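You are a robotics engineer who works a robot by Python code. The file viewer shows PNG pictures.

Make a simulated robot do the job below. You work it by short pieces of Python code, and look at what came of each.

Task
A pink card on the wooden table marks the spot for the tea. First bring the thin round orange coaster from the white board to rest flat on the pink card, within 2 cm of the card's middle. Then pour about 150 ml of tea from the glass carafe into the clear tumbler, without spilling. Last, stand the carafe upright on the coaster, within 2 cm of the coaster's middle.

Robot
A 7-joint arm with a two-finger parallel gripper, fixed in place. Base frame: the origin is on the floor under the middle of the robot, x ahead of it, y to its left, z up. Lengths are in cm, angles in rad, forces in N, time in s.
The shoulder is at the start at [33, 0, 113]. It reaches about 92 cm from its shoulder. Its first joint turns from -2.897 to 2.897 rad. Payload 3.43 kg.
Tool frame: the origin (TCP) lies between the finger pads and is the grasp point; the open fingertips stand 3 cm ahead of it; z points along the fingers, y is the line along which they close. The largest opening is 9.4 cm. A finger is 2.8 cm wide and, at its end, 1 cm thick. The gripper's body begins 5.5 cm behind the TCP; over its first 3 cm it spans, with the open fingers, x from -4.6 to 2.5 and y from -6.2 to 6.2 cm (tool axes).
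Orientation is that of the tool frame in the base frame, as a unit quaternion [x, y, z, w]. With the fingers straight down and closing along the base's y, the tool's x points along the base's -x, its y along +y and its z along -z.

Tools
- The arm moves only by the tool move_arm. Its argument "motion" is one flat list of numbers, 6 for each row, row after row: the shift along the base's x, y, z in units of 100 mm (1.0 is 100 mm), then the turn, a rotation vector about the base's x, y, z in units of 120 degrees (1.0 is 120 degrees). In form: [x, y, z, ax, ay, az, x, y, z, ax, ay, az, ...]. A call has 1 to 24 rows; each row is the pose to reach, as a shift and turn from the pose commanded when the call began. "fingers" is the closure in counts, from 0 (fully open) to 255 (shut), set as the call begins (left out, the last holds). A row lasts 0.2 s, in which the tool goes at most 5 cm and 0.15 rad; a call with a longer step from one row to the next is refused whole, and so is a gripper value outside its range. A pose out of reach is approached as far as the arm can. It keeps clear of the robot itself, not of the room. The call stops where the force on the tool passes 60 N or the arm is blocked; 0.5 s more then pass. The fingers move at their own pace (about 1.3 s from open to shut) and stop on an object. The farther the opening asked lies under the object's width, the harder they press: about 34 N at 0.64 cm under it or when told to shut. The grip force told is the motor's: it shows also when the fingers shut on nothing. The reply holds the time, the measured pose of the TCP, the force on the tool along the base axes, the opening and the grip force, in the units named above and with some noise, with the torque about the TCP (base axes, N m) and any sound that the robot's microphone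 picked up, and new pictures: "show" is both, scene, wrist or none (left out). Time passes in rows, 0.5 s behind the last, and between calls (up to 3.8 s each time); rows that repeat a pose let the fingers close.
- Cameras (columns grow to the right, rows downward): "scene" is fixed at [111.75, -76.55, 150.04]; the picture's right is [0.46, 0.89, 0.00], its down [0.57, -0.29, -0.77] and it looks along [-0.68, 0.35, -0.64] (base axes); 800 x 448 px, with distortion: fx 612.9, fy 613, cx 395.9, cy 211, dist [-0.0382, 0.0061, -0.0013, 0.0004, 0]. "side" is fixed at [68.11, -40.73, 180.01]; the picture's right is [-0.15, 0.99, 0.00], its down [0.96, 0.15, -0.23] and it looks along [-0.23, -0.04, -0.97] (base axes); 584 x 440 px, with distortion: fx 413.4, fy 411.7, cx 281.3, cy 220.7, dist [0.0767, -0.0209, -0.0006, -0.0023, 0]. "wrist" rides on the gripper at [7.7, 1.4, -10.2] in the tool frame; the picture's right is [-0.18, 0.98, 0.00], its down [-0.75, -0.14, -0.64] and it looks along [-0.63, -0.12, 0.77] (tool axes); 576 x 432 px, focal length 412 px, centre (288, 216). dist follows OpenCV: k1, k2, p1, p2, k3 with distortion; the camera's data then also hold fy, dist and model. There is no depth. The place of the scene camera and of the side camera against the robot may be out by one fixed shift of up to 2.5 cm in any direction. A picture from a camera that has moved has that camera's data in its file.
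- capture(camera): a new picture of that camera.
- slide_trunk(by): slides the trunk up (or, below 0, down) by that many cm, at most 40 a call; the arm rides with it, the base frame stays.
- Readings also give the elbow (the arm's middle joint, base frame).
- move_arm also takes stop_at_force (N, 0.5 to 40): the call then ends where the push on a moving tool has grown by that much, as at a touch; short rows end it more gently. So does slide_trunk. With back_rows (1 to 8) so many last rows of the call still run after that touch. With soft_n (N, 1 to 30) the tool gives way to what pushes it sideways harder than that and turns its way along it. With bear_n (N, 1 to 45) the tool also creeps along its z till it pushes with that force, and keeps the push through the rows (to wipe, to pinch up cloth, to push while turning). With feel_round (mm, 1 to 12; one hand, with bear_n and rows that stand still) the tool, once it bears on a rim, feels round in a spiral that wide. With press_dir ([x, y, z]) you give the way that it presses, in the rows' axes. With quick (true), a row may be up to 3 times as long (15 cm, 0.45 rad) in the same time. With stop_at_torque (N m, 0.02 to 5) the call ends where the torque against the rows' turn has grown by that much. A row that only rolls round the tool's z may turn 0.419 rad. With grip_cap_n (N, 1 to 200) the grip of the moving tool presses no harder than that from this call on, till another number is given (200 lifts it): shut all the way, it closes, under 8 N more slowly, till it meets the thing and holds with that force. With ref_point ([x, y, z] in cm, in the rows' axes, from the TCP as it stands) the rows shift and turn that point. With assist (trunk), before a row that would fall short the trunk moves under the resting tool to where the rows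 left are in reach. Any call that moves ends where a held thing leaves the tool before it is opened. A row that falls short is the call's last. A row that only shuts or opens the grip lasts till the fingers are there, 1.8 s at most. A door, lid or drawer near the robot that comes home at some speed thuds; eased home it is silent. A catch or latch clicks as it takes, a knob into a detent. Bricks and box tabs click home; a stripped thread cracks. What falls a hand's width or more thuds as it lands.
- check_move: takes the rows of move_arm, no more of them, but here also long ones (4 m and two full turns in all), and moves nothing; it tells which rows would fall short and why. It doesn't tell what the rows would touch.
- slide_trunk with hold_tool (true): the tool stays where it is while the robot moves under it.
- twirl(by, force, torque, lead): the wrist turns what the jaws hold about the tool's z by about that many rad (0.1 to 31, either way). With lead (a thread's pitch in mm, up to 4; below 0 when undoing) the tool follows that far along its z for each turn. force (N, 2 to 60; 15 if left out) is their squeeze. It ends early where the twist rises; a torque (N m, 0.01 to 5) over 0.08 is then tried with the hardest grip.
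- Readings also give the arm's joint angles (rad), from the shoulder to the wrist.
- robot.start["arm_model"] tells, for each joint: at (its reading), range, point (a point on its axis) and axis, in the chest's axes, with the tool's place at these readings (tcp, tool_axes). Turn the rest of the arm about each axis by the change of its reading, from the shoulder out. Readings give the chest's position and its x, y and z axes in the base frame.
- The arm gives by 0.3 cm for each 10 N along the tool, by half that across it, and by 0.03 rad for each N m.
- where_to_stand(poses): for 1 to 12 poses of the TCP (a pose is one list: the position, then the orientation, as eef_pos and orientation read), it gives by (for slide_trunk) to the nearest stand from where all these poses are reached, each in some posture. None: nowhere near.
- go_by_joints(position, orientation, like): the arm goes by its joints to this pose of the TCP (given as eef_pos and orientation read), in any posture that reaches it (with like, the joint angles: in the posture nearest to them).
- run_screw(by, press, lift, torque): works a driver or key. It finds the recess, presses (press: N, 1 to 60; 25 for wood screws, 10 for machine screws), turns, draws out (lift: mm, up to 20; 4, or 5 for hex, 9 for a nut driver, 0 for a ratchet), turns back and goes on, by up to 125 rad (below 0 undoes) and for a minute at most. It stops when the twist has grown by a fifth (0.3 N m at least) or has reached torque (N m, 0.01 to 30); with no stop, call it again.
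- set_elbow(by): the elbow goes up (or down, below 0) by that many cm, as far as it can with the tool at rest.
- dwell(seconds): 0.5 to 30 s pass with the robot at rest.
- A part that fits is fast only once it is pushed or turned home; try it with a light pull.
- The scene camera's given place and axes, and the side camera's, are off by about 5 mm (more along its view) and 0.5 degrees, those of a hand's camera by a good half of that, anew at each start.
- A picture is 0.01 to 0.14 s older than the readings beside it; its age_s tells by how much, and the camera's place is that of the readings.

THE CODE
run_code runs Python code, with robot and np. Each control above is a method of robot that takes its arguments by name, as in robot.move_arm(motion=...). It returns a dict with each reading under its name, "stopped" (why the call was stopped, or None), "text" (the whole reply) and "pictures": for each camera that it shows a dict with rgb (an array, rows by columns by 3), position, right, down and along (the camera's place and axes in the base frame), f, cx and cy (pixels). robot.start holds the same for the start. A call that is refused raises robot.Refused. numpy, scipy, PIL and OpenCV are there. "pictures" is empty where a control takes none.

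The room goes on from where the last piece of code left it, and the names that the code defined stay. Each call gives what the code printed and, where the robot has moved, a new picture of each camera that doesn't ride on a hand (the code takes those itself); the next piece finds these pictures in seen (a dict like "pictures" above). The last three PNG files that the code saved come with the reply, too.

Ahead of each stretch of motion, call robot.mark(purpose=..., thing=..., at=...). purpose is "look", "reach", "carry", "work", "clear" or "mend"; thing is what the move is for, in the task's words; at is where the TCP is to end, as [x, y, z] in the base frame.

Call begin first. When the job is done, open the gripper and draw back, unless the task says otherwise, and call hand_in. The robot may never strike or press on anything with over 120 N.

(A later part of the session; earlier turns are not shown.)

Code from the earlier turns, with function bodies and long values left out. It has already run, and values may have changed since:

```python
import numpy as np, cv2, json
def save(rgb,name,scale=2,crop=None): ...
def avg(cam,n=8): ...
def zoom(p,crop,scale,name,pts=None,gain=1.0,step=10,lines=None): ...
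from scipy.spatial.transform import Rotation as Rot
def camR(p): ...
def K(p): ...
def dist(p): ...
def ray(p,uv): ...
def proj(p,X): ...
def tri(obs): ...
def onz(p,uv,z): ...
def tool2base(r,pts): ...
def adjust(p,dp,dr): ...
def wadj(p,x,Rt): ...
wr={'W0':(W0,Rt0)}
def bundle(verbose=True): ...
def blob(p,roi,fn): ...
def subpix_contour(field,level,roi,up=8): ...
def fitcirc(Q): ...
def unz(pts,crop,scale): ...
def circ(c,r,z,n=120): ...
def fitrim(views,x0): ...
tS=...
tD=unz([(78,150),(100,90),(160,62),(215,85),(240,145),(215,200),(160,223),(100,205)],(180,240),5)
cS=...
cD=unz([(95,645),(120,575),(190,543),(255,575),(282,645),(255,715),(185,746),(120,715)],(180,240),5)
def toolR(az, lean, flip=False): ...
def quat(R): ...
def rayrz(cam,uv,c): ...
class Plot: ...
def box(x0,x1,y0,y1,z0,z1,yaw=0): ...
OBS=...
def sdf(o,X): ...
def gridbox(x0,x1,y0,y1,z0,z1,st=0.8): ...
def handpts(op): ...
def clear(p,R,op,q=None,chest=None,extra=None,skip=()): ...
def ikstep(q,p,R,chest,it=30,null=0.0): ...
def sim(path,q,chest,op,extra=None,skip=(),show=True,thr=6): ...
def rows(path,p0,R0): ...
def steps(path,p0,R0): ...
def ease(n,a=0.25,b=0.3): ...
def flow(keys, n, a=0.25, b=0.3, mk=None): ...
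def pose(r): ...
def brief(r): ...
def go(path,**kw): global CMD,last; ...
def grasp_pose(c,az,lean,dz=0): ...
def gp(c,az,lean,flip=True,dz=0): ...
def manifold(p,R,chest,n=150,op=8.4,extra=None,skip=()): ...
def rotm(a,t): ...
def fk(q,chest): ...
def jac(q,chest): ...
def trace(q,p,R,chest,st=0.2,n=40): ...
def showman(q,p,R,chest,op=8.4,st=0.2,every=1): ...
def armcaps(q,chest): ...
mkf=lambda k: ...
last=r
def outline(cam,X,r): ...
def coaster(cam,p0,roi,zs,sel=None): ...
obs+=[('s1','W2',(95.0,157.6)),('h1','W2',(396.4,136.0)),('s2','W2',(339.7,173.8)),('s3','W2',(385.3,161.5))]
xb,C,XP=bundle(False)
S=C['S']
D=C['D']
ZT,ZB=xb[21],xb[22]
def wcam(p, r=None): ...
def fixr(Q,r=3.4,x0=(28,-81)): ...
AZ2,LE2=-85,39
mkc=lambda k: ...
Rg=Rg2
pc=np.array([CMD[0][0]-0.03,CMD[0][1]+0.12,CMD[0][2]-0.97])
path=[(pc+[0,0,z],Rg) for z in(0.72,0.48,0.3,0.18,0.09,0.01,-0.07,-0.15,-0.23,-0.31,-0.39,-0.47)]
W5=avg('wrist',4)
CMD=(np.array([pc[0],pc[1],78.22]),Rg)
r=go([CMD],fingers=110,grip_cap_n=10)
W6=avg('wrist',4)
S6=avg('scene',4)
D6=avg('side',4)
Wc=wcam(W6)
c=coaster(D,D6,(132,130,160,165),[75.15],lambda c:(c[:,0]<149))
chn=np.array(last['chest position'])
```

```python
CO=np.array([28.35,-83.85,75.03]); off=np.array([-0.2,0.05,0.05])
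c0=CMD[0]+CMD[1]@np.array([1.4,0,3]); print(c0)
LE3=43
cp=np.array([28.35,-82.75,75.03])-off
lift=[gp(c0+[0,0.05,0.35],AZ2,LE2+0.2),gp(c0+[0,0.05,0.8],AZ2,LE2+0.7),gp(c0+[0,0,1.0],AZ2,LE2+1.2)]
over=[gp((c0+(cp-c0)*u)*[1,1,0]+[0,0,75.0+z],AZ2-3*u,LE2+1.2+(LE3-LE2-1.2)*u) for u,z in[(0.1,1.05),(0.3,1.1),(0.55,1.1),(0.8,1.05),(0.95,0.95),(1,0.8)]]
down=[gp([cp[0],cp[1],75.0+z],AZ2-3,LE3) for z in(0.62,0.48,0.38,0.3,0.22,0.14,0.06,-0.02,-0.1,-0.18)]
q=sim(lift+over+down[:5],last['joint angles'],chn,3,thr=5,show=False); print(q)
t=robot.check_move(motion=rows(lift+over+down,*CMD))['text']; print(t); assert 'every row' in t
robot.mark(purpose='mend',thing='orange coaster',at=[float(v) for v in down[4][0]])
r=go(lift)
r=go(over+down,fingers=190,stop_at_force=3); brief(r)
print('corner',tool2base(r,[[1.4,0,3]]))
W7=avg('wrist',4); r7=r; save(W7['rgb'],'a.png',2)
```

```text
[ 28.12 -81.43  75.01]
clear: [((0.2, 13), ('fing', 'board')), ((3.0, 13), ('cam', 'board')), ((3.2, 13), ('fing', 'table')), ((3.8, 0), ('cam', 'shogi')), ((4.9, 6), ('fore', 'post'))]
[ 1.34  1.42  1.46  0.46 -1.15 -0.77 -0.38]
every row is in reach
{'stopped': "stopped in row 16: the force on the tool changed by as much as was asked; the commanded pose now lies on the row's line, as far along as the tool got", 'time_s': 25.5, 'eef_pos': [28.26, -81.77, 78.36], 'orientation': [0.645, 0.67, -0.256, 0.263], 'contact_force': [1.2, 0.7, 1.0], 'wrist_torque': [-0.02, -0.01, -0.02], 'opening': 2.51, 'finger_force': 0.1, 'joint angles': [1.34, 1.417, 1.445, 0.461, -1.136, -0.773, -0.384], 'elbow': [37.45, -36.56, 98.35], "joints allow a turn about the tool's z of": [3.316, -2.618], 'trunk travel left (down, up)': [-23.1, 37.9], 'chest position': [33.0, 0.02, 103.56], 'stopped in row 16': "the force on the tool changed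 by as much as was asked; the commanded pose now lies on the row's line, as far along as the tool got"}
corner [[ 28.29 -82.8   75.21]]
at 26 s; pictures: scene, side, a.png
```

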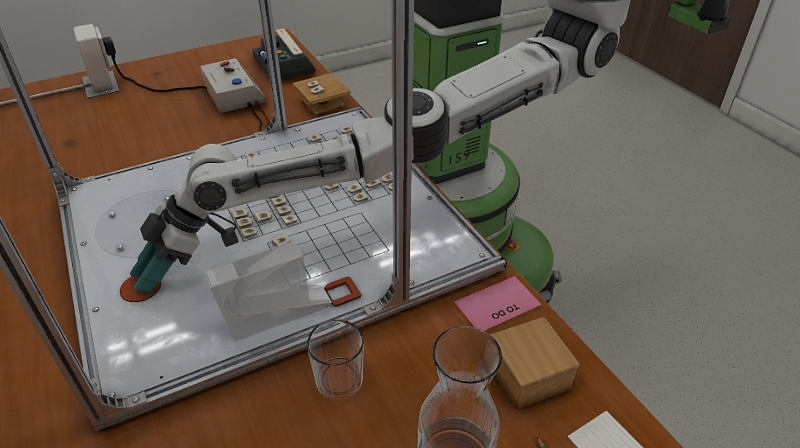

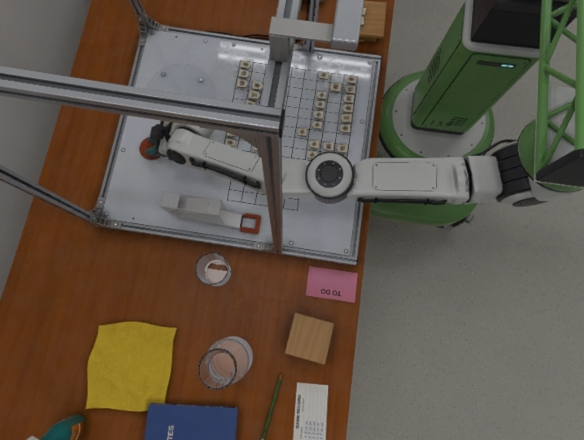

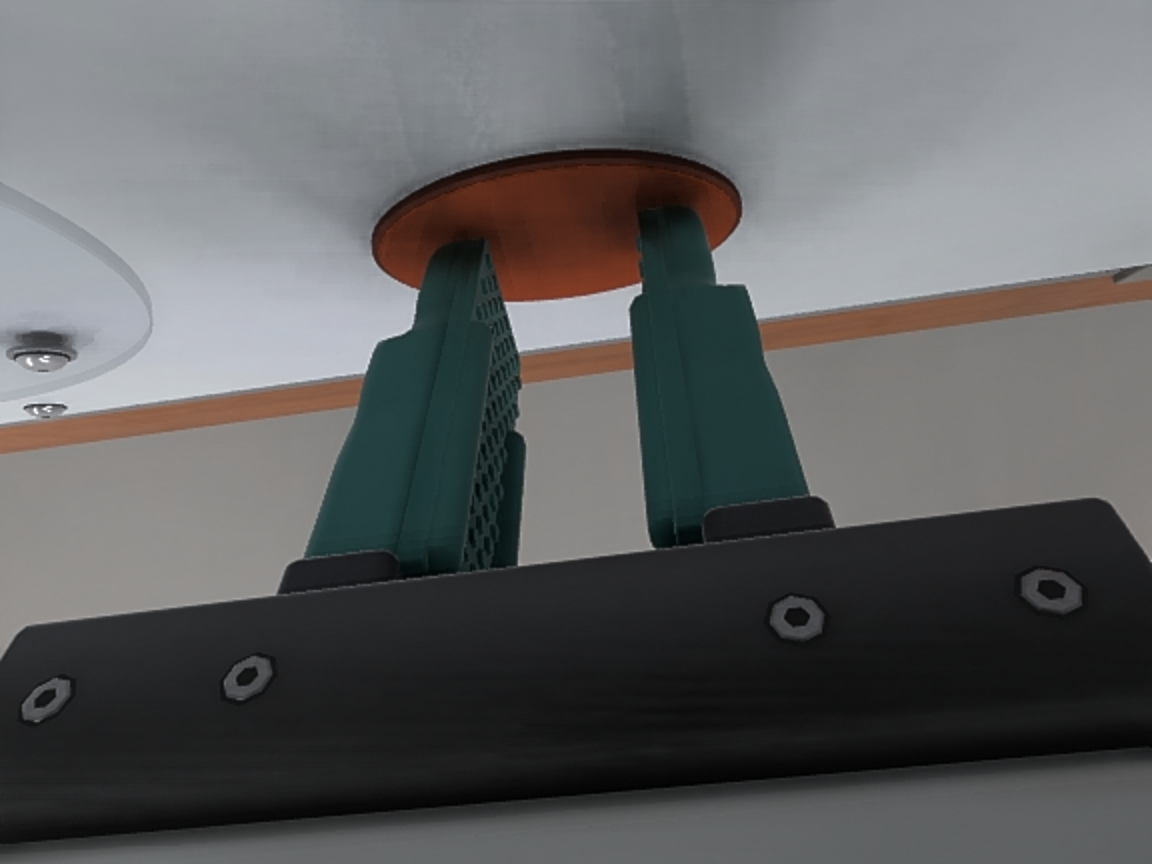

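```python
CMD=gp([cp[0],cp[1],75.17],AZ2-3,LE3)
ce=np.array([29.0,-67.2,75.22])-off
c0=np.array([cp[0],cp[1],75.17])
path=[gp(c0+(ce-c0)*u,AZ2-3-2*u,LE3+(8-LE3)*(0.8*u+0.2*u*u)) for u in ease(24,0.3,0.25)]
print(steps(path,*CMD).max(0))
q=sim(path,last['joint angles'],chn,2.5,thr=5,show=True)
t=robot.check_move(motion=rows(path,*CMD))['text']; print(t); assert 'every row' in t
robot.mark(purpose='carry',thing='orange coaster',at=[float(v) for v in path[-1][0]])
r=go(path,bear_n=4,press_dir=[0,0,-1]); brief(r); print(r['text'])
print('corner',tool2base(r,[[1.4,0,3]]))
W8=avg('wrist',4); r8=r; save(W8['rgb'],'a.png',2)
```

```text
[0.79 0.04]
0 [ 28.52 -81.77  78.32] q [ 1.34  1.42  1.44  0.46 -1.14 -0.77 -0.38] elb [ 37.78 -36.59  98.35] err 0.00
3 [ 28.55 -81.08  78.34] q [ 1.32  1.42  1.45  0.51 -1.14 -0.81 -0.4 ] elb [ 38.63 -36.48  98.46] err 0.00
6 [ 28.66 -79.05  78.41] q [ 1.26  1.43  1.47  0.61 -1.15 -0.91 -0.43] elb [ 40.53 -36.18  98.8 ] err 0.00
9 [ 28.78 -76.69  78.46] q [ 1.22  1.44  1.47  0.69 -1.19 -1.02 -0.43] elb [ 42.02 -35.89  99.16] err 0.00
12 [ 28.9  -74.35  78.48] q [ 1.2   1.45  1.47  0.74 -1.24 -1.13 -0.42] elb [ 42.95 -35.68  99.47] err 0.00
15 [ 29.02 -72.03  78.47] q [ 1.18  1.46  1.47  0.76 -1.29 -1.24 -0.41] elb [ 43.44 -35.56  99.71] err 0.00
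18 [ 29.13 -69.75  78.41] q [ 1.18  1.46  1.47  0.76 -1.34 -1.35 -0.38] elb [ 43.55 -35.55  99.86] err 0.00
21 [ 29.19 -68.35  78.34] q [ 1.18  1.46  1.47  0.75 -1.37 -1.42 -0.37] elb [ 43.45 -35.58  99.9 ] err 0.00
23 [ 29.2  -68.22  78.34] q [ 1.18  1.46  1.47  0.75 -1.37 -1.43 -0.37] elb [ 43.43 -35.59  99.9 ] err 0.00
clear: [((0.1, 0), ('fing', 'board')), ((0.9, 19), ('fore', 'post')), ((2.7, 23), ('fing', 'shogi')), ((2.9, 0), ('cam', 'board')), ((3.2, 23), ('fing', 'table')), ((3.9, 4), ('cam', 'shogi')), ((4.2, 23), ('elbow', 'post')), ((4.5, 8), ('upper', 'post'))]
every row is in reach
{'stopped': None, 'time_s': 30.7, 'eef_pos': [28.93, -68.22, 78.31], 'orientation': [0.705, 0.706, -0.052, 0.05], 'contact_force': [-0.2, 0.0, 4.2], 'wrist_torque': [0.0, -0.02, 0.0], 'opening': 2.51, 'finger_force': 0.1, 'joint angles': [1.183, 1.44, 1.414, 0.77, -1.316, -1.45, -0.375], 'elbow': [43.38, -35.56, 99.38], "joints allow a turn about the tool's z of": [3.316, -2.618], 'trunk travel left (down, up)': [-23.1, 37.9], 'chest position': [33.0, 0.02, 103.57]}
time_s: 30.7
eef_pos: [28.93, -68.22, 78.31]
orientation: [0.705, 0.706, -0.052, 0.05]
contact_force: [-0.2, 0.0, 4.2]
wrist_torque: [0.0, -0.02, 0.0]
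opening: 2.51
finger_force: 0.1
joint angles: [1.183, 1.44, 1.414, 0.77, -1.316, -1.45, -0.375]
elbow: [43.38, -35.56, 99.38]
joints allow a turn about the tool's z of: [3.316, -2.618]
trunk travel left (down, up): [-23.1, 37.9]
chest position: [33.0, 0.02, 103.57]
chest axes: [[1.0, 0.0, -0.0001], [0.0, 1.0, 0.0001], [0.0001, -0.0001, 1.0]]
corner [[ 28.92 -67.27  75.14]]
at 31 s; pictures: scene, side, a.png
```

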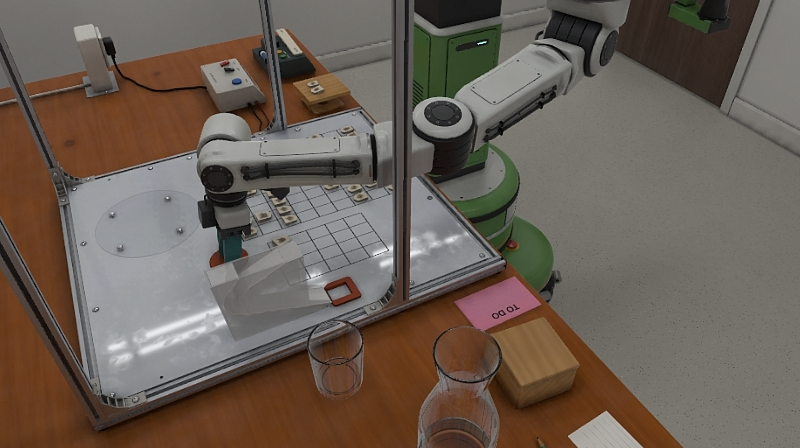

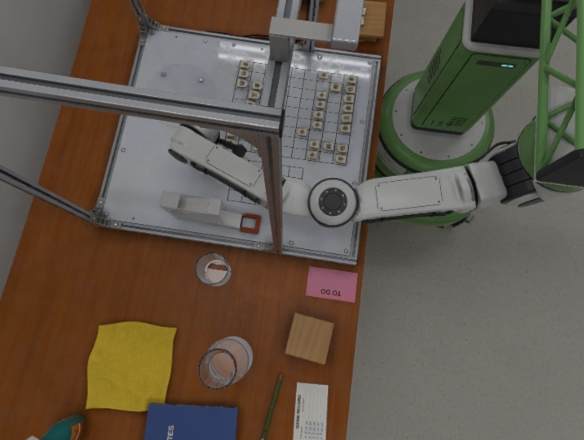

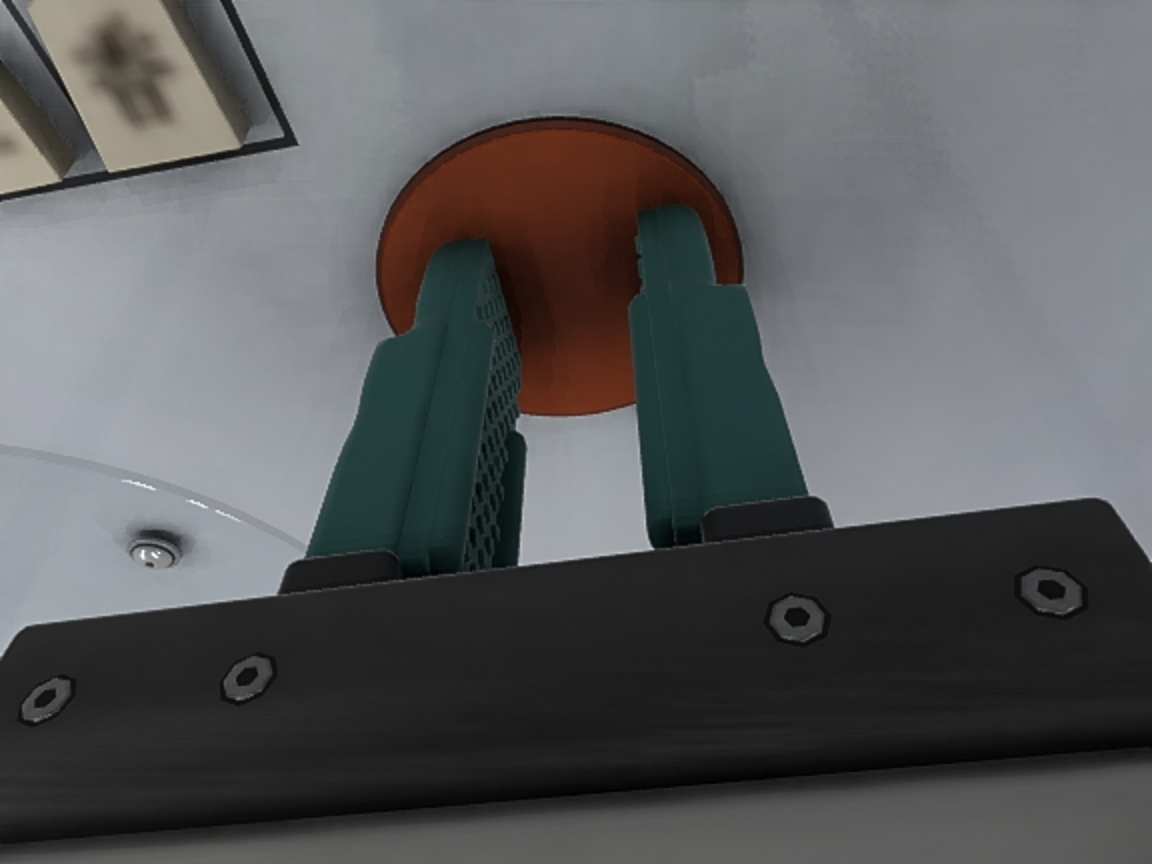

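```python
Wc=wcam(W8)
c=coaster(Wc,W8,(180,50,380,140),[75.0,75.1,75.2],lambda c:(c[:,1]<100))
cc=fixr(np.array([onz(Wc,uv,75.08) for uv in c]),3.4,(29,-68)); print(cc)
CMD=(np.array([CMD[0][0],CMD[0][1],78.22]),CMD[1])
off=np.array([-0.22,0.0,0.05])
CO=np.array([*cc,75.03]); pv=CO+[0,0,3]-off; Rv=toolR(-90,0,True)
p0_=CMD[0]
lift=[(p0_+[0,0,0.35],toolR(-90,7.7,True)),(p0_+[0,0,0.7],toolR(-90,7,True))]
over=[(np.r_[(p0_+(pv-p0_)*u)[:2],78.0+z],toolR(-90,7*(1-u),True)) for u,z in[(0.15,1.0),(0.4,1.0),(0.65,0.95),(0.85,0.9),(1,0.8),(1,0.7)]]
q=sim(lift+over+[(pv,Rv)],last['joint angles'],chn,8.3,thr=5,show=False); print(q)
t=robot.check_move(motion=rows(lift+over+[(pv-[0,0,0.3],Rv)],*CMD))['text']; print(t); assert 'every row' in t
robot.mark(purpose='reach',thing='orange coaster',at=[float(v) for v in pv])
r=go(lift)
r=go(over,fingers=35); brief(r)
print('cmd',CMD[0],'meas',pose(r)[0],np.degrees(Rot.from_matrix(pose(r)[1]@CMD[1].T).as_rotvec()))
W9=avg('wrist',6); r9=r; save(W9['rgb'],'a.png',2); Wc=wcam(W9)
c=coaster(Wc,W9,(175,40,390,225),[75.0,75.1,75.2,75.3])
```

```text
75.0 (array([ 28.71, -68.91]), np.float64(3.3887154764524956), np.float64(0.005422946095593106))
75.1 (array([ 28.73, -68.83]), np.float64(3.3610779382949802), np.float64(0.005378717867911601))
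75.2 (array([ 28.74, -68.75]), np.float64(3.333440400138317), np.float64(0.005334489640229818))
[ 28.72 -68.88]
clear: [((-0.0, 8), ('fing', 'board')), ((1.0, 0), ('fore', 'post')), ((2.4, 0), ('fing', 'shogi')), ((3.0, 8), ('fing', 'table')), ((4.2, 0), ('elbow', 'post')), ((4.5, 2), ('upper', 'post'))]
[ 1.36  1.46  1.39  0.38 -1.36 -1.54 -0.16]
every row is in reach
{'stopped': None, 'time_s': 32.9, 'eef_pos': [28.74, -68.87, 78.94], 'orientation': [0.707, 0.707, -0.001, 0.0], 'contact_force': [0.9, -0.1, 0.2], 'wrist_torque': [0.04, 0.03, -0.01], 'opening': 8.13, 'finger_force': 0.0, 'joint angles': [1.354, 1.471, 1.379, 0.407, -1.356, -1.553, -0.183], 'elbow': [37.26, -37.06, 100.82], "joints allow a turn about the tool's z of": [3.142, -2.793], 'trunk travel left (down, up)': [-23.1, 37.9], 'chest position': [33.0, 0.01, 103.57]}
cmd [ 28.94 -68.88  78.7 ] meas [ 28.74 -68.87  78.94] [-0.08  0.08 -0.  ]
75.0 (array([ 28.73, -68.71]), np.float64(3.4921795291411177), np.float64(0.12447024058551495))
75.1 (array([ 28.74, -68.65]), np.float64(3.466947707876786), np.float64(0.12357091372200117))
75.2 (array([ 28.75, -68.6 ]), np.float64(3.44171588661705), np.float64(0.12267158685847852))
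75.3 (array([ 28.76, -68.54]), np.float64(3.416484065354292), np.float64(0.12177225999495324))
at 33 s; pictures: scene, side, a.png
```

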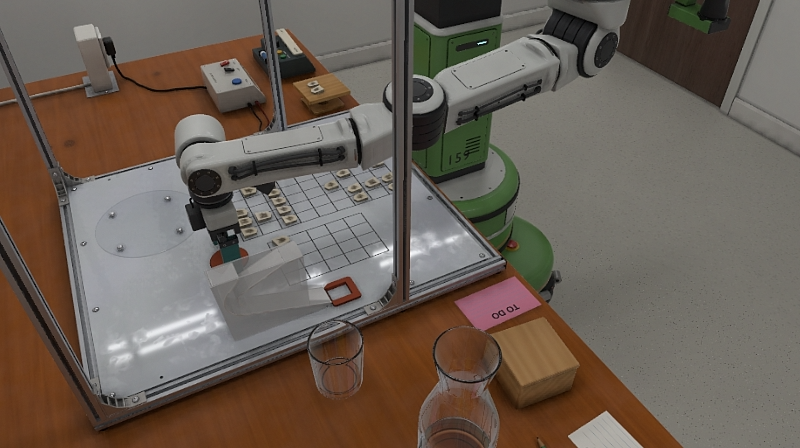

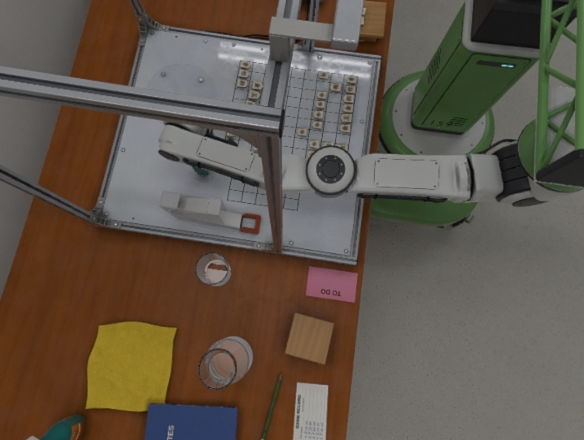

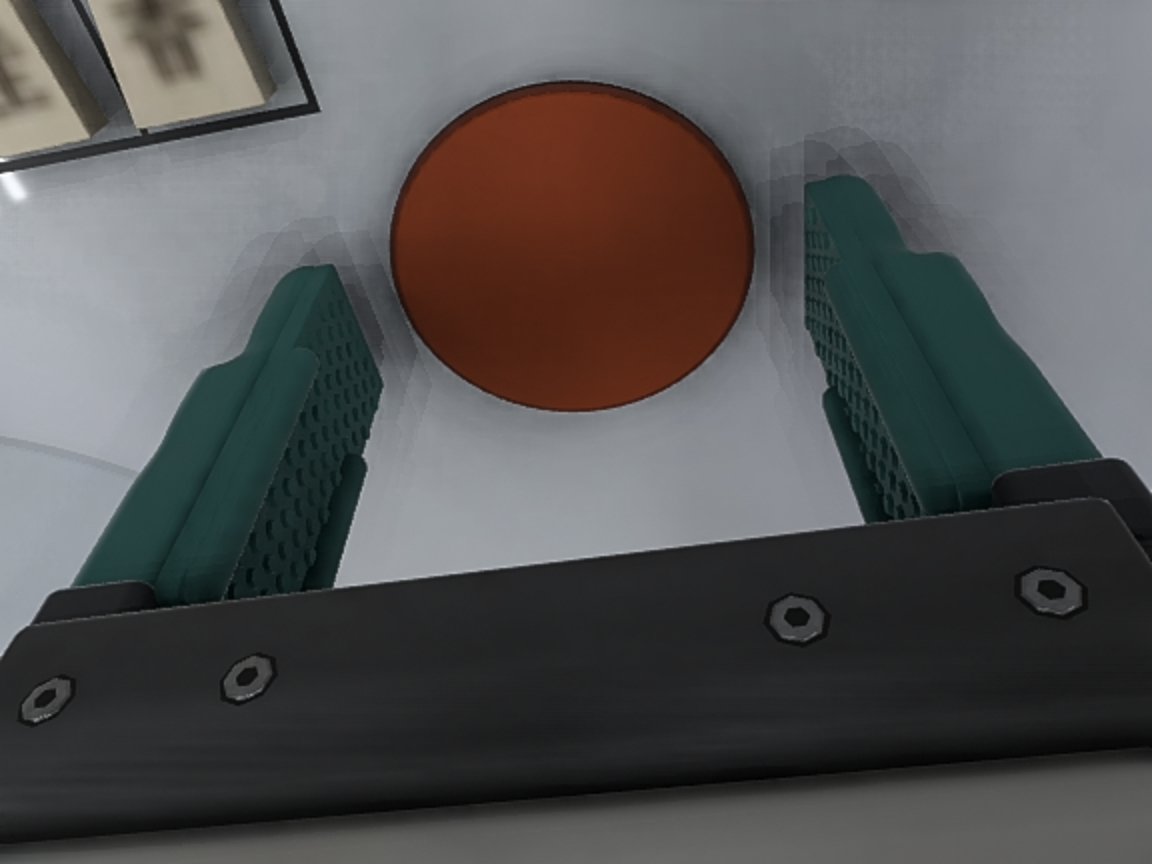

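```python
pz=CMD[0].copy()
path=[(pz+[0,0,-z],Rv) for z in(0.25,0.48,0.64,0.75,0.84,0.92,1.0,1.08,1.16,1.24,1.32)]
r=go(path,stop_at_force=2.5); brief(r)
assert r['stopped'] and r['eef_pos'][2]<78.2
CMD=(np.array([pz[0],pz[1],r['eef_pos'][2]]),Rv)
Wa=avg('wrist',2); save(Wa['rgb'],'a.png',1.5)
r=go([CMD],fingers=92,grip_cap_n=7); brief(r)
Wb=avg('wrist',4); save(Wb['rgb'],'b.png',2)
```

```text
{'stopped': "stopped in row 5: the force on the tool changed by as much as was asked; the commanded pose now lies on the row's line, as far along as the tool got", 'time_s': 34.5, 'eef_pos': [28.8, -68.85, 77.94], 'orientation': [0.707, 0.707, -0.001, 0.0], 'contact_force': [-0.4, -0.4, 0.9], 'wrist_torque': [0.03, 0.07, -0.03], 'opening': 8.13, 'finger_force': 0.0, 'joint angles': [1.358, 1.461, 1.377, 0.396, -1.349, -1.543, -0.178], 'elbow': [36.92, -36.88, 100.17], "joints allow a turn about the tool's z of": [3.142, -2.793], 'trunk travel left (down, up)': [-23.1, 37.9], 'chest position': [33.0, 0.02, 103.57], 'stopped in row 5': "the force on the tool changed by as much as was asked; the commanded pose now lies on the row's line, as far along as the tool got"}
{'stopped': None, 'time_s': 36.0, 'eef_pos': [28.85, -68.88, 77.94], 'orientation': [0.707, 0.707, 0.0, 0.0], 'contact_force': [-0.1, 1.1, 0.6], 'mean force': [0.15, 0.16, 1.11], 'wrist_torque': [0.01, 0.0, 0.02], 'opening': 6.69, 'finger_force': 7.2, 'joint angles': [1.361, 1.463, 1.375, 0.386, -1.349, -1.543, -0.171], 'elbow': [37.05, -37.1, 100.52], "joints allow a turn about the tool's z of": [3.142, -2.793], 'trunk travel left (down, up)': [-23.1, 37.9], 'chest position': [33.0, 0.02, 103.57]}
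at 36 s; pictures: scene, side, a.png, b.png
```

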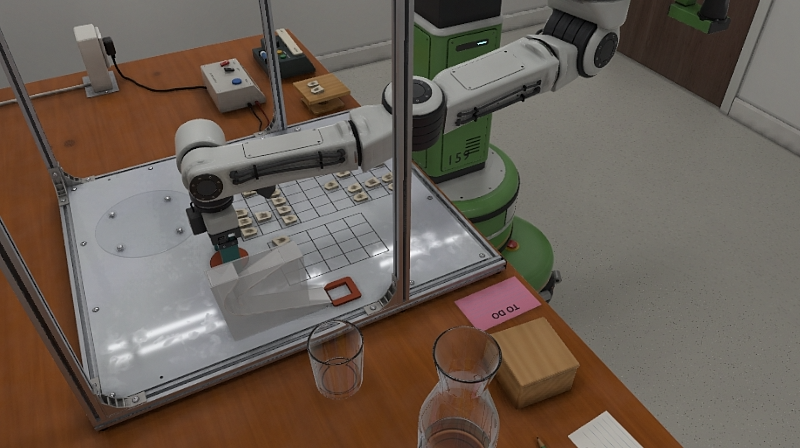

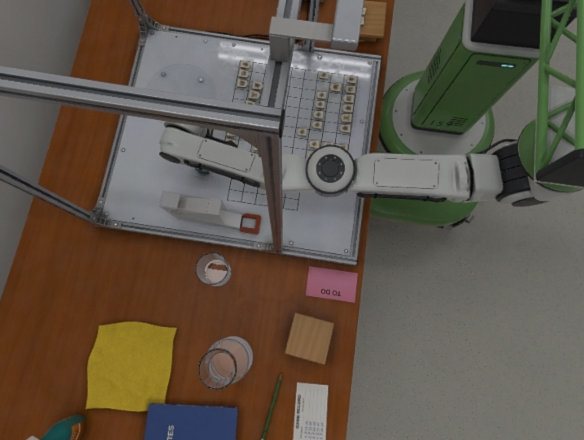

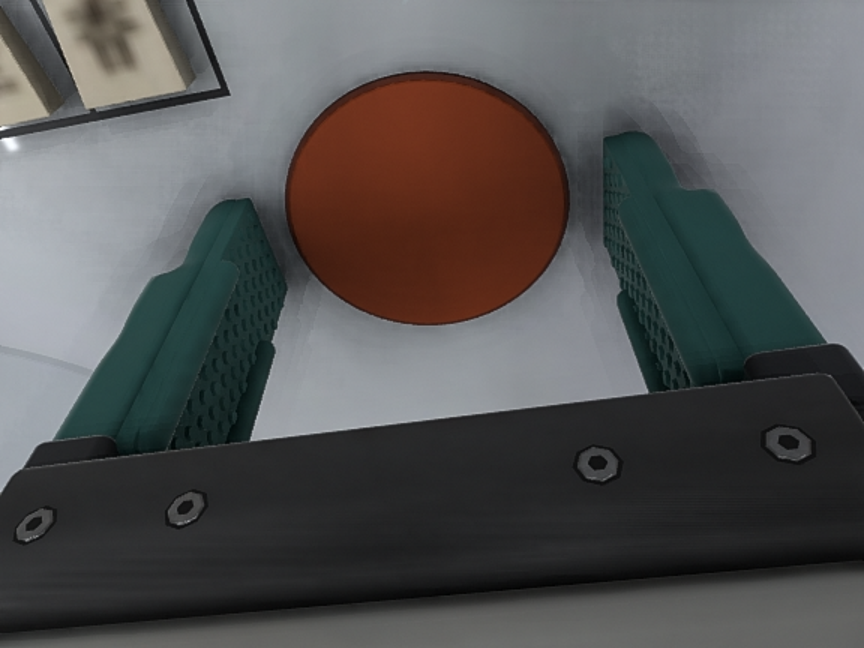

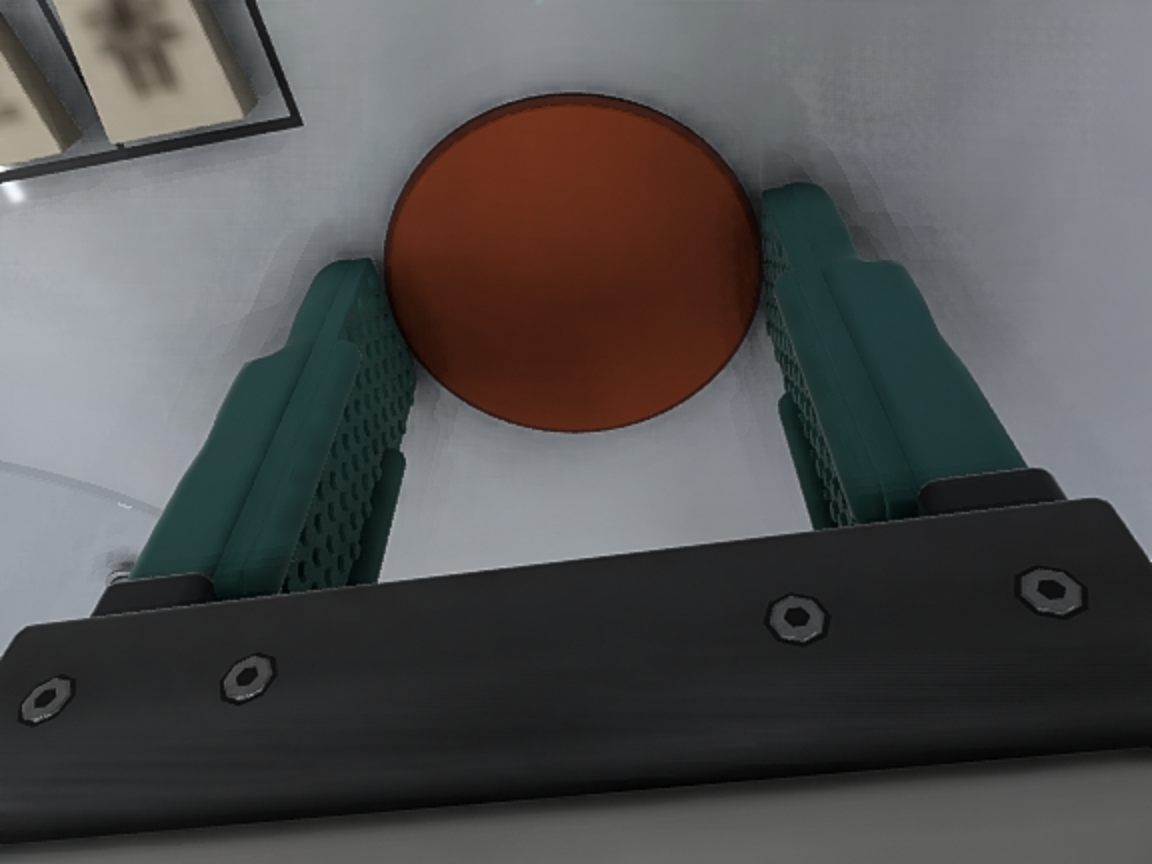

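```python
card=(XP['card1']+XP['card3'])/2; print('card',card,XP['card1'],XP['card2'],XP['card3'],ZT)
print('board edge',onz(D,(356.5,264),75),onz(D,(281.5,252.5),75))
p0_=CMD[0]
lift=[(p0_+d,Rv) for d in([0,0.0,0.15],[-0.05,0.03,0.55],[-0.15,0.08,1.2],[-0.3,0.15,1.8],[-0.35,0.18,2.0])]
keys=[[*lift[-1][0],-90,0],[25.5,-66,82.3,-90,0],[20.5,-56,83.5,-88,0],[22,-43,83.5,-78,0],[34,-34,83.5,-60,0],[47,-28.5,83,-42,0],[55.5,-29.5,81,-32,0],[57.2,-30.5,77.5,-30,0]]
carry=flow(keys,24,a=0.18,b=0.22,mk=mkf); print(steps(carry,*lift[-1]).max(0))
held=circ([0,0],3.4,3,24)
q=sim(lift+carry,last['joint angles'],chn,6.7,extra=held,thr=7)
print(robot.check_move(motion=rows(carry,*CMD))['text'])
robot.mark(purpose='carry',thing='orange coaster',at=[57.2,-30.6,75.1])
r=go(lift); brief(r)
Wb2=avg('wrist',4); save(Wb2['rgb'],'b.png',2)
```

```text
card [ 57.04 -30.78  72.06] [ 53.29 -37.16  72.05] [ 53.18 -24.45  72.05] [ 60.79 -24.41  72.06] 72.05059107295857
board edge [ 51.45 -25.36  75.  ] [ 51.46 -44.74  75.  ]
[3.86 0.08]
0 [ 28.94 -68.88  78.09] q [ 1.36  1.46  1.37  0.38 -1.35 -1.54 -0.16] elb [ 37.05 -36.91 100.34] err 0.00
3 [ 28.64 -68.73  79.74] q [ 1.35  1.48  1.37  0.41 -1.35 -1.57 -0.19] elb [ 37.47 -36.92 101.08] err 0.00
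6 [ 27.77 -68.12  80.66] q [ 1.33  1.49  1.37  0.49 -1.36 -1.59 -0.24] elb [ 38.31 -36.82 101.29] err 0.00
9 [ 22.02 -60.93  83.22] q [ 1.19  1.47  1.38  1.01 -1.39 -1.68 -0.63] elb [ 43.18 -35.74 100.76] err 0.00
12 [ 20.87 -49.66  83.5 ] q [ 1.02  1.42  1.39  1.54 -1.41 -1.75 -1.06] elb [ 49.06 -33.28  98.77] err 0.00
15 [ 24.57 -39.5   83.5 ] q [ 0.82  1.37  1.39  1.94 -1.44 -1.81 -1.46] elb [ 55.1  -29.21  96.75] err 0.00
18 [ 34.12 -33.93  83.5 ] q [ 0.5   1.33  1.4   2.16 -1.46 -1.85 -1.58] elb [ 63.03 -20.49  95.42] err 0.00
21 [ 43.8  -28.99  83.2 ] q [ 0.14  1.3   1.4   2.26 -1.46 -1.87 -1.55] elb [68.06 -8.62 94.37] err 0.00
24 [ 54.33 -29.23  81.59] q [-0.08  1.29  1.41  2.09 -1.4  -1.84 -1.38] elb [68.96 -0.79 93.85] err 0.00
27 [ 57.17 -30.47  77.6 ] q [-0.1   1.24  1.47  1.99 -1.31 -1.79 -1.31] elb [68.42 -0.   92.03] err 0.00
28 [ 57.2 -30.5  77.5] q [-0.1   1.24  1.48  1.99 -1.3  -1.78 -1.31] elb [68.41 -0.   91.98] err 0.00
clear: [((0.1, 0), ('fing', 'board')), ((0.1, 0), ('held', 'board')), ((1.7, 13), ('fore', 'post')), ((1.9, 6), ('held', 'shogi')), ((2.5, 28), ('fing', 'table')), ((2.5, 28), ('held', 'table')), ((2.6, 6), ('fing', 'shogi')), ((3.9, 7), ('held', 'kaku')), ((3.9, 10), ('elbow', 'post')), ((4.1, 8), ('fing', 'kaku')), ((4.4, 8), ('upper', 'post')), ((5.2, 20), ('wrist', 'post')), ((6.1, 27), ('held', 'block')), ((6.1, 28), ('body', 'block')), ((6.4, 27), ('fing', 'block'))]
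every row is in reach
{'stopped': None, 'time_s': 37.4, 'eef_pos': [28.32, -68.57, 80.1], 'orientation': [0.707, 0.707, 0.0, 0.0], 'contact_force': [0.8, -0.4, 0.3], 'wrist_torque': [0.0, 0.0, -0.02], 'opening': 6.69, 'finger_force': 6.6, 'joint angles': [1.346, 1.485, 1.365, 0.435, -1.347, -1.58, -0.204], 'elbow': [37.61, -36.7, 101.19], "joints allow a turn about the tool's z of": [3.142, -2.793], 'trunk travel left (down, up)': [-23.1, 37.9], 'chest position': [33.0, 0.01, 103.57]}
at 37 s; pictures: scene, side, b.png
```

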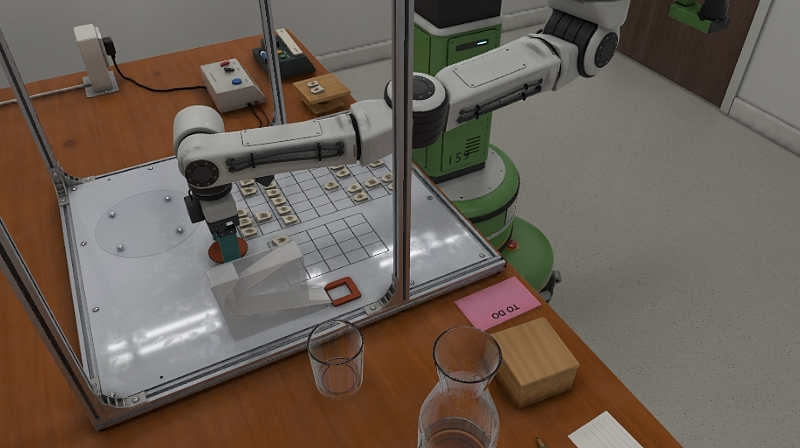

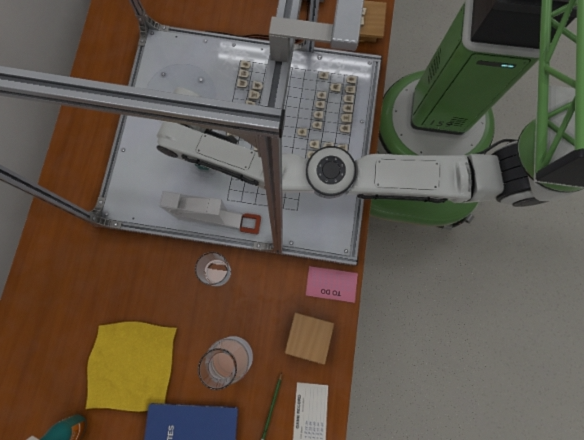

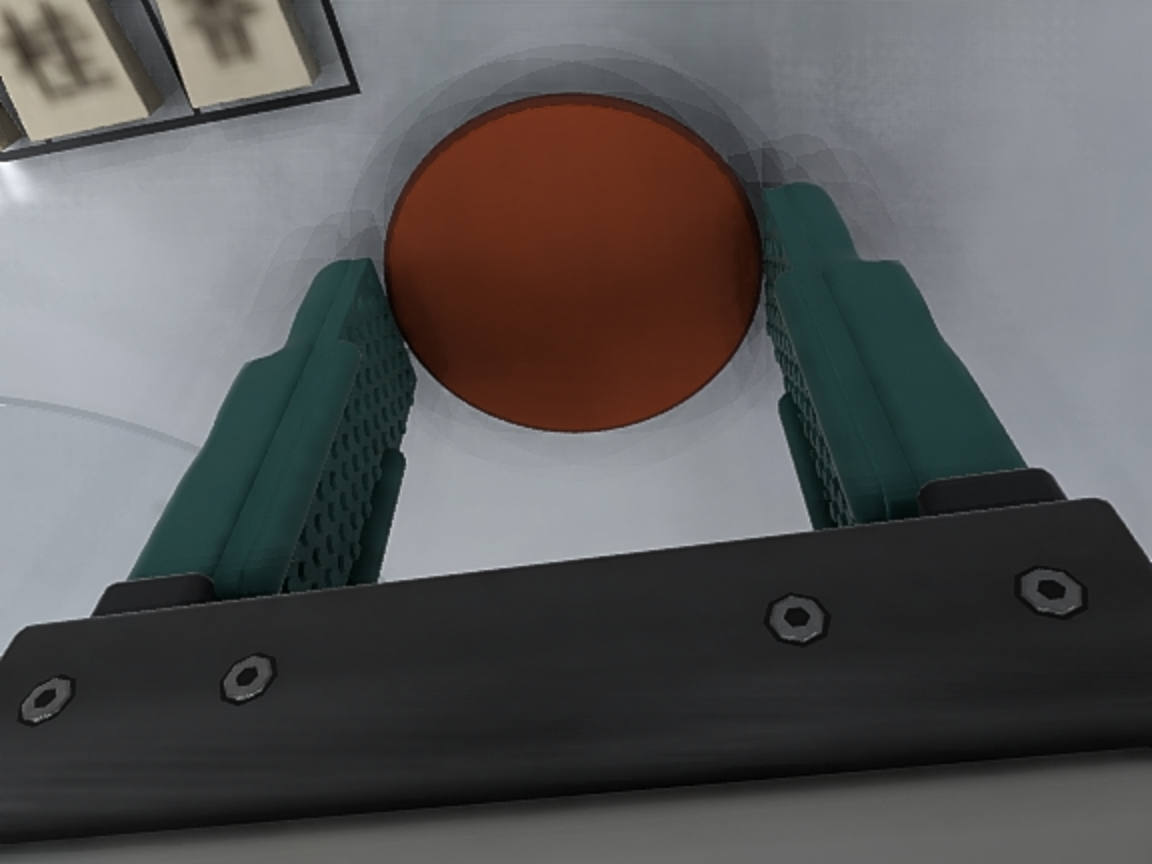

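```python
keys=[[*CMD[0],-90,0],[23.5,-66,82.3,-90,0],[18,-55,83.5,-88,0],[21,-42,83.5,-78,0],[34,-33.5,83.5,-60,0],[47,-28.5,83,-42,0],[55.8,-29.7,81,-32,0],[57.4,-30.7,77.3,-30,0]]
carry=flow(keys,24,a=0.18,b=0.25,mk=mkf); print(steps(carry,*CMD).max(0))
q=sim(carry,last['joint angles'],chn,6.7,extra=held,thr=6,show=False)
t=robot.check_move(motion=rows(carry,*CMD))['text']; print(t); assert 'every row' in t
r=go(carry); brief(r)
print('cmd',CMD[0],'meas',pose(r)[0],np.degrees(Rot.from_matrix(pose(r)[1]@CMD[1].T).as_rotvec()))
Wd=avg('wrist',6); rd=r; save(Wd['rgb'],'a.png',2)
```

```text
[4.12 0.09]
clear: [((1.7, 1), ('held', 'shogi')), ((2.0, 0), ('fing', 'board')), ((2.0, 0), ('held', 'board')), ((2.3, 23), ('fing', 'table')), ((2.3, 23), ('held', 'table')), ((2.7, 1), ('fing', 'shogi')), ((2.7, 9), ('fore', 'post')), ((4.0, 6), ('elbow', 'post')), ((4.2, 1), ('held', 'kaku')), ((4.4, 4), ('upper', 'post')), ((4.5, 3), ('fing', 'kaku')), ((5.4, 15), ('wrist', 'post')), ((5.8, 23), ('body', 'block')), ((5.9, 23), ('held', 'block'))]
every row is in reach
{'stopped': None, 'time_s': 42.5, 'eef_pos': [57.25, -30.59, 77.15], 'orientation': [0.258, 0.966, 0.0, -0.002], 'contact_force': [0.2, -0.4, 0.0], 'wrist_torque': [0.0, -0.01, 0.03], 'opening': 6.69, 'finger_force': 6.7, 'joint angles': [-0.099, 1.379, 1.583, 1.976, -1.391, -1.637, -1.351], 'elbow': [69.73, -0.26, 96.15], "joints allow a turn about the tool's z of": [4.363, -1.745], 'trunk travel left (down, up)': [-23.1, 37.9], 'chest position': [33.05, 0.02, 103.34]}
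cmd [ 57.4 -30.7  77.3] meas [ 57.25 -30.59  77.15] [0.06 0.22 0.09]
at 43 s; pictures: scene, side, a.png
```

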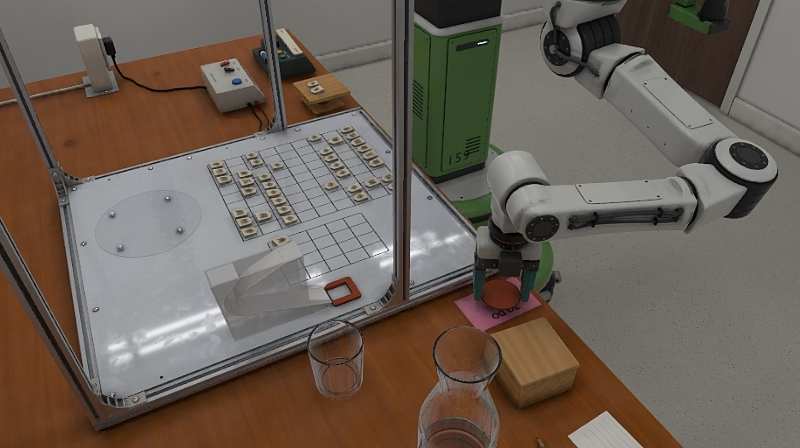

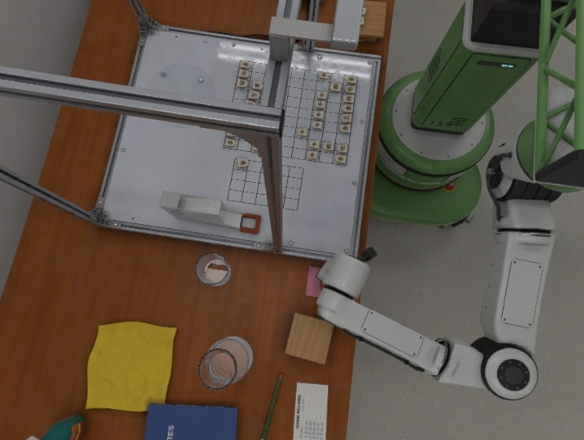

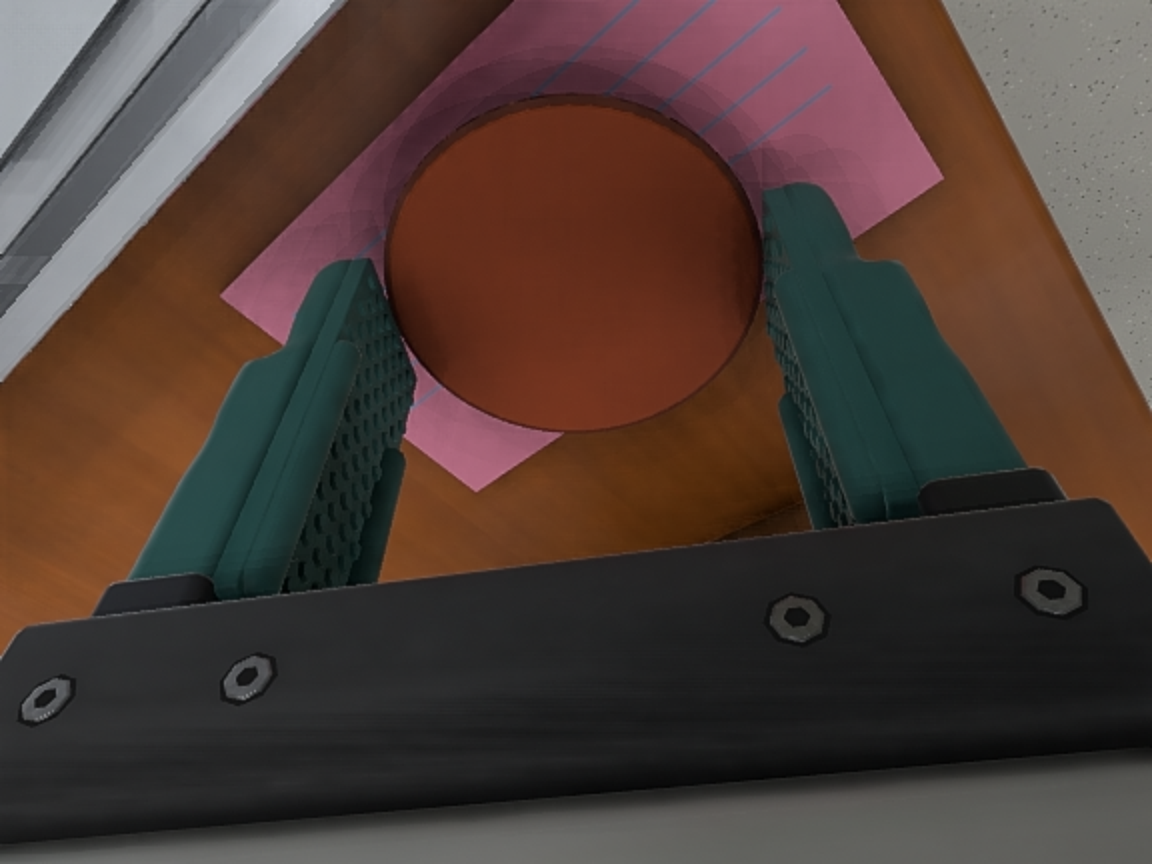

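```python
Wc=wcam(Wd)
for z in(72.0,72.1):
    cs=[onz(Wc,np.array(uv)/2-0.5,z) for uv in[(220,296),(944,179),(477,492)]]; print(z,cs,(cs[0]+cs[1])/2)
print('board edge',[onz(Wc,np.array(uv)/2-0.5,75.0) for uv in[(0,382),(170,190),(347,0)]])
c=subpix_contour(-(Wb2['rgb'][...,1]),-55,(195,40,380,110))
print('coaster in tool',[Rv.T@(onz(wcam(Wb),np.array(uv)/2-0.5,75.1)-np.array([28.85,-68.88,77.94])) for uv in[(573,93),(575,432),(385,255),(762,258)]])
cardc=(cs[0]+cs[1])/2
wr['Wd']=(Wd,pose(rd)[1]); obs+=[('card1','Wd',(109.5,147.5)),('card3','Wd',(471.5,89.0))]
xb,C,XP=bundle(False); S=C['S'];D=C['D']; ZT,ZB=xb[21],xb[22]; print(ZT,ZB,xb[15:18],np.degrees(xb[18:21]),(XP['card1']+XP['card3'])/2)
print('tumbler rim',fitrim([(S,tS),(D,tD)],[57,-60,82,3.7]));print('carafe rim',fitrim([(S,cS),(D,cD)],[77,-57,92,3.7]))
```

```text
72.0 [array([ 53.4 , -37.43,  72.  ]), array([ 60.96, -24.44,  72.  ]), array([ 61.13, -37.33,  72.  ])] [ 57.18 -30.94  72.  ]
72.1 [array([ 53.39, -37.35,  72.1 ]), array([ 60.9 , -24.45,  72.1 ]), array([ 61.07, -37.25,  72.1 ])] [ 57.15 -30.9   72.1 ]
board edge [array([ 51.43, -39.89,  75.  ]), array([ 51.39, -34.09,  75.  ]), array([ 51.44, -29.82,  75.  ])]
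coaster in tool [array([3.64, 0.62, 2.84]), array([-3.04, -0.57,  2.84]), array([ 1.52, -3.11,  2.84]), array([0.3 , 3.37, 2.84])]
72.13693173216332 75.04015069256475 [-0.22  0.11  0.01] [ 0.22 -0.15 -0.21] [ 57.11 -30.84  72.15]
tumbler rim (array([ 58.72, -60.68,  81.19,   3.88]), np.float64(0.051801343429714194))
carafe rim (array([ 78.64, -52.79,  96.97,   3.59]), np.float64(0.058303920711098314))
at 43 s; pictures: none, as the robot has not moved
```

```python
p0_=CMD[0].copy(); Rc=CMD[1]; pe=p0_+[0.4,-0.4,0]
path=[(np.r_[(p0_+(pe-p0_)*u)[:2],z],Rc) for u,z in[(0.2,77.05),(0.5,76.65),(0.8,76.25),(1,75.9),(1,75.65),(1,75.5),(1,75.38),(1,75.28),(1,75.19),(1,75.1),(1,75.02),(1,74.94),(1,74.86),(1,74.78)]]
r=go(path,stop_at_force=2.5); brief(r)
assert r['stopped'] and r['eef_pos'][2]<75.45
CMD=(np.array([pe[0],pe[1],r['eef_pos'][2]+0.05]),Rc)
We=avg('wrist',3); save(We['rgb'],'a.png',1.5)
```

```text
{'stopped': "stopped in row 12: the force on the tool changed by as much as was asked; the commanded pose now lies on the row's line, as far along as the tool got", 'time_s': 45.4, 'eef_pos': [57.45, -31.05, 75.25], 'orientation': [0.258, 0.966, 0.0, -0.002], 'contact_force': [-0.9, -0.3, 1.8], 'wrist_torque': [-0.02, -0.01, 0.03], 'opening': 6.69, 'finger_force': 7.3, 'joint angles': [-0.098, 1.349, 1.611, 1.948, -1.353, -1.616, -1.33], 'elbow': [69.46, -0.15, 95.09], "joints allow a turn about the tool's z of": [4.363, -1.745], 'trunk travel left (down, up)': [-22.9, 38.1], 'chest position': [33.05, 0.02, 103.34], 'stopped in row 12': "the force on the tool changed by as much as was asked; the commanded pose now lies on the row's line, as far along as the tool got"}
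at 45 s; pictures: scene, side, a.png
```

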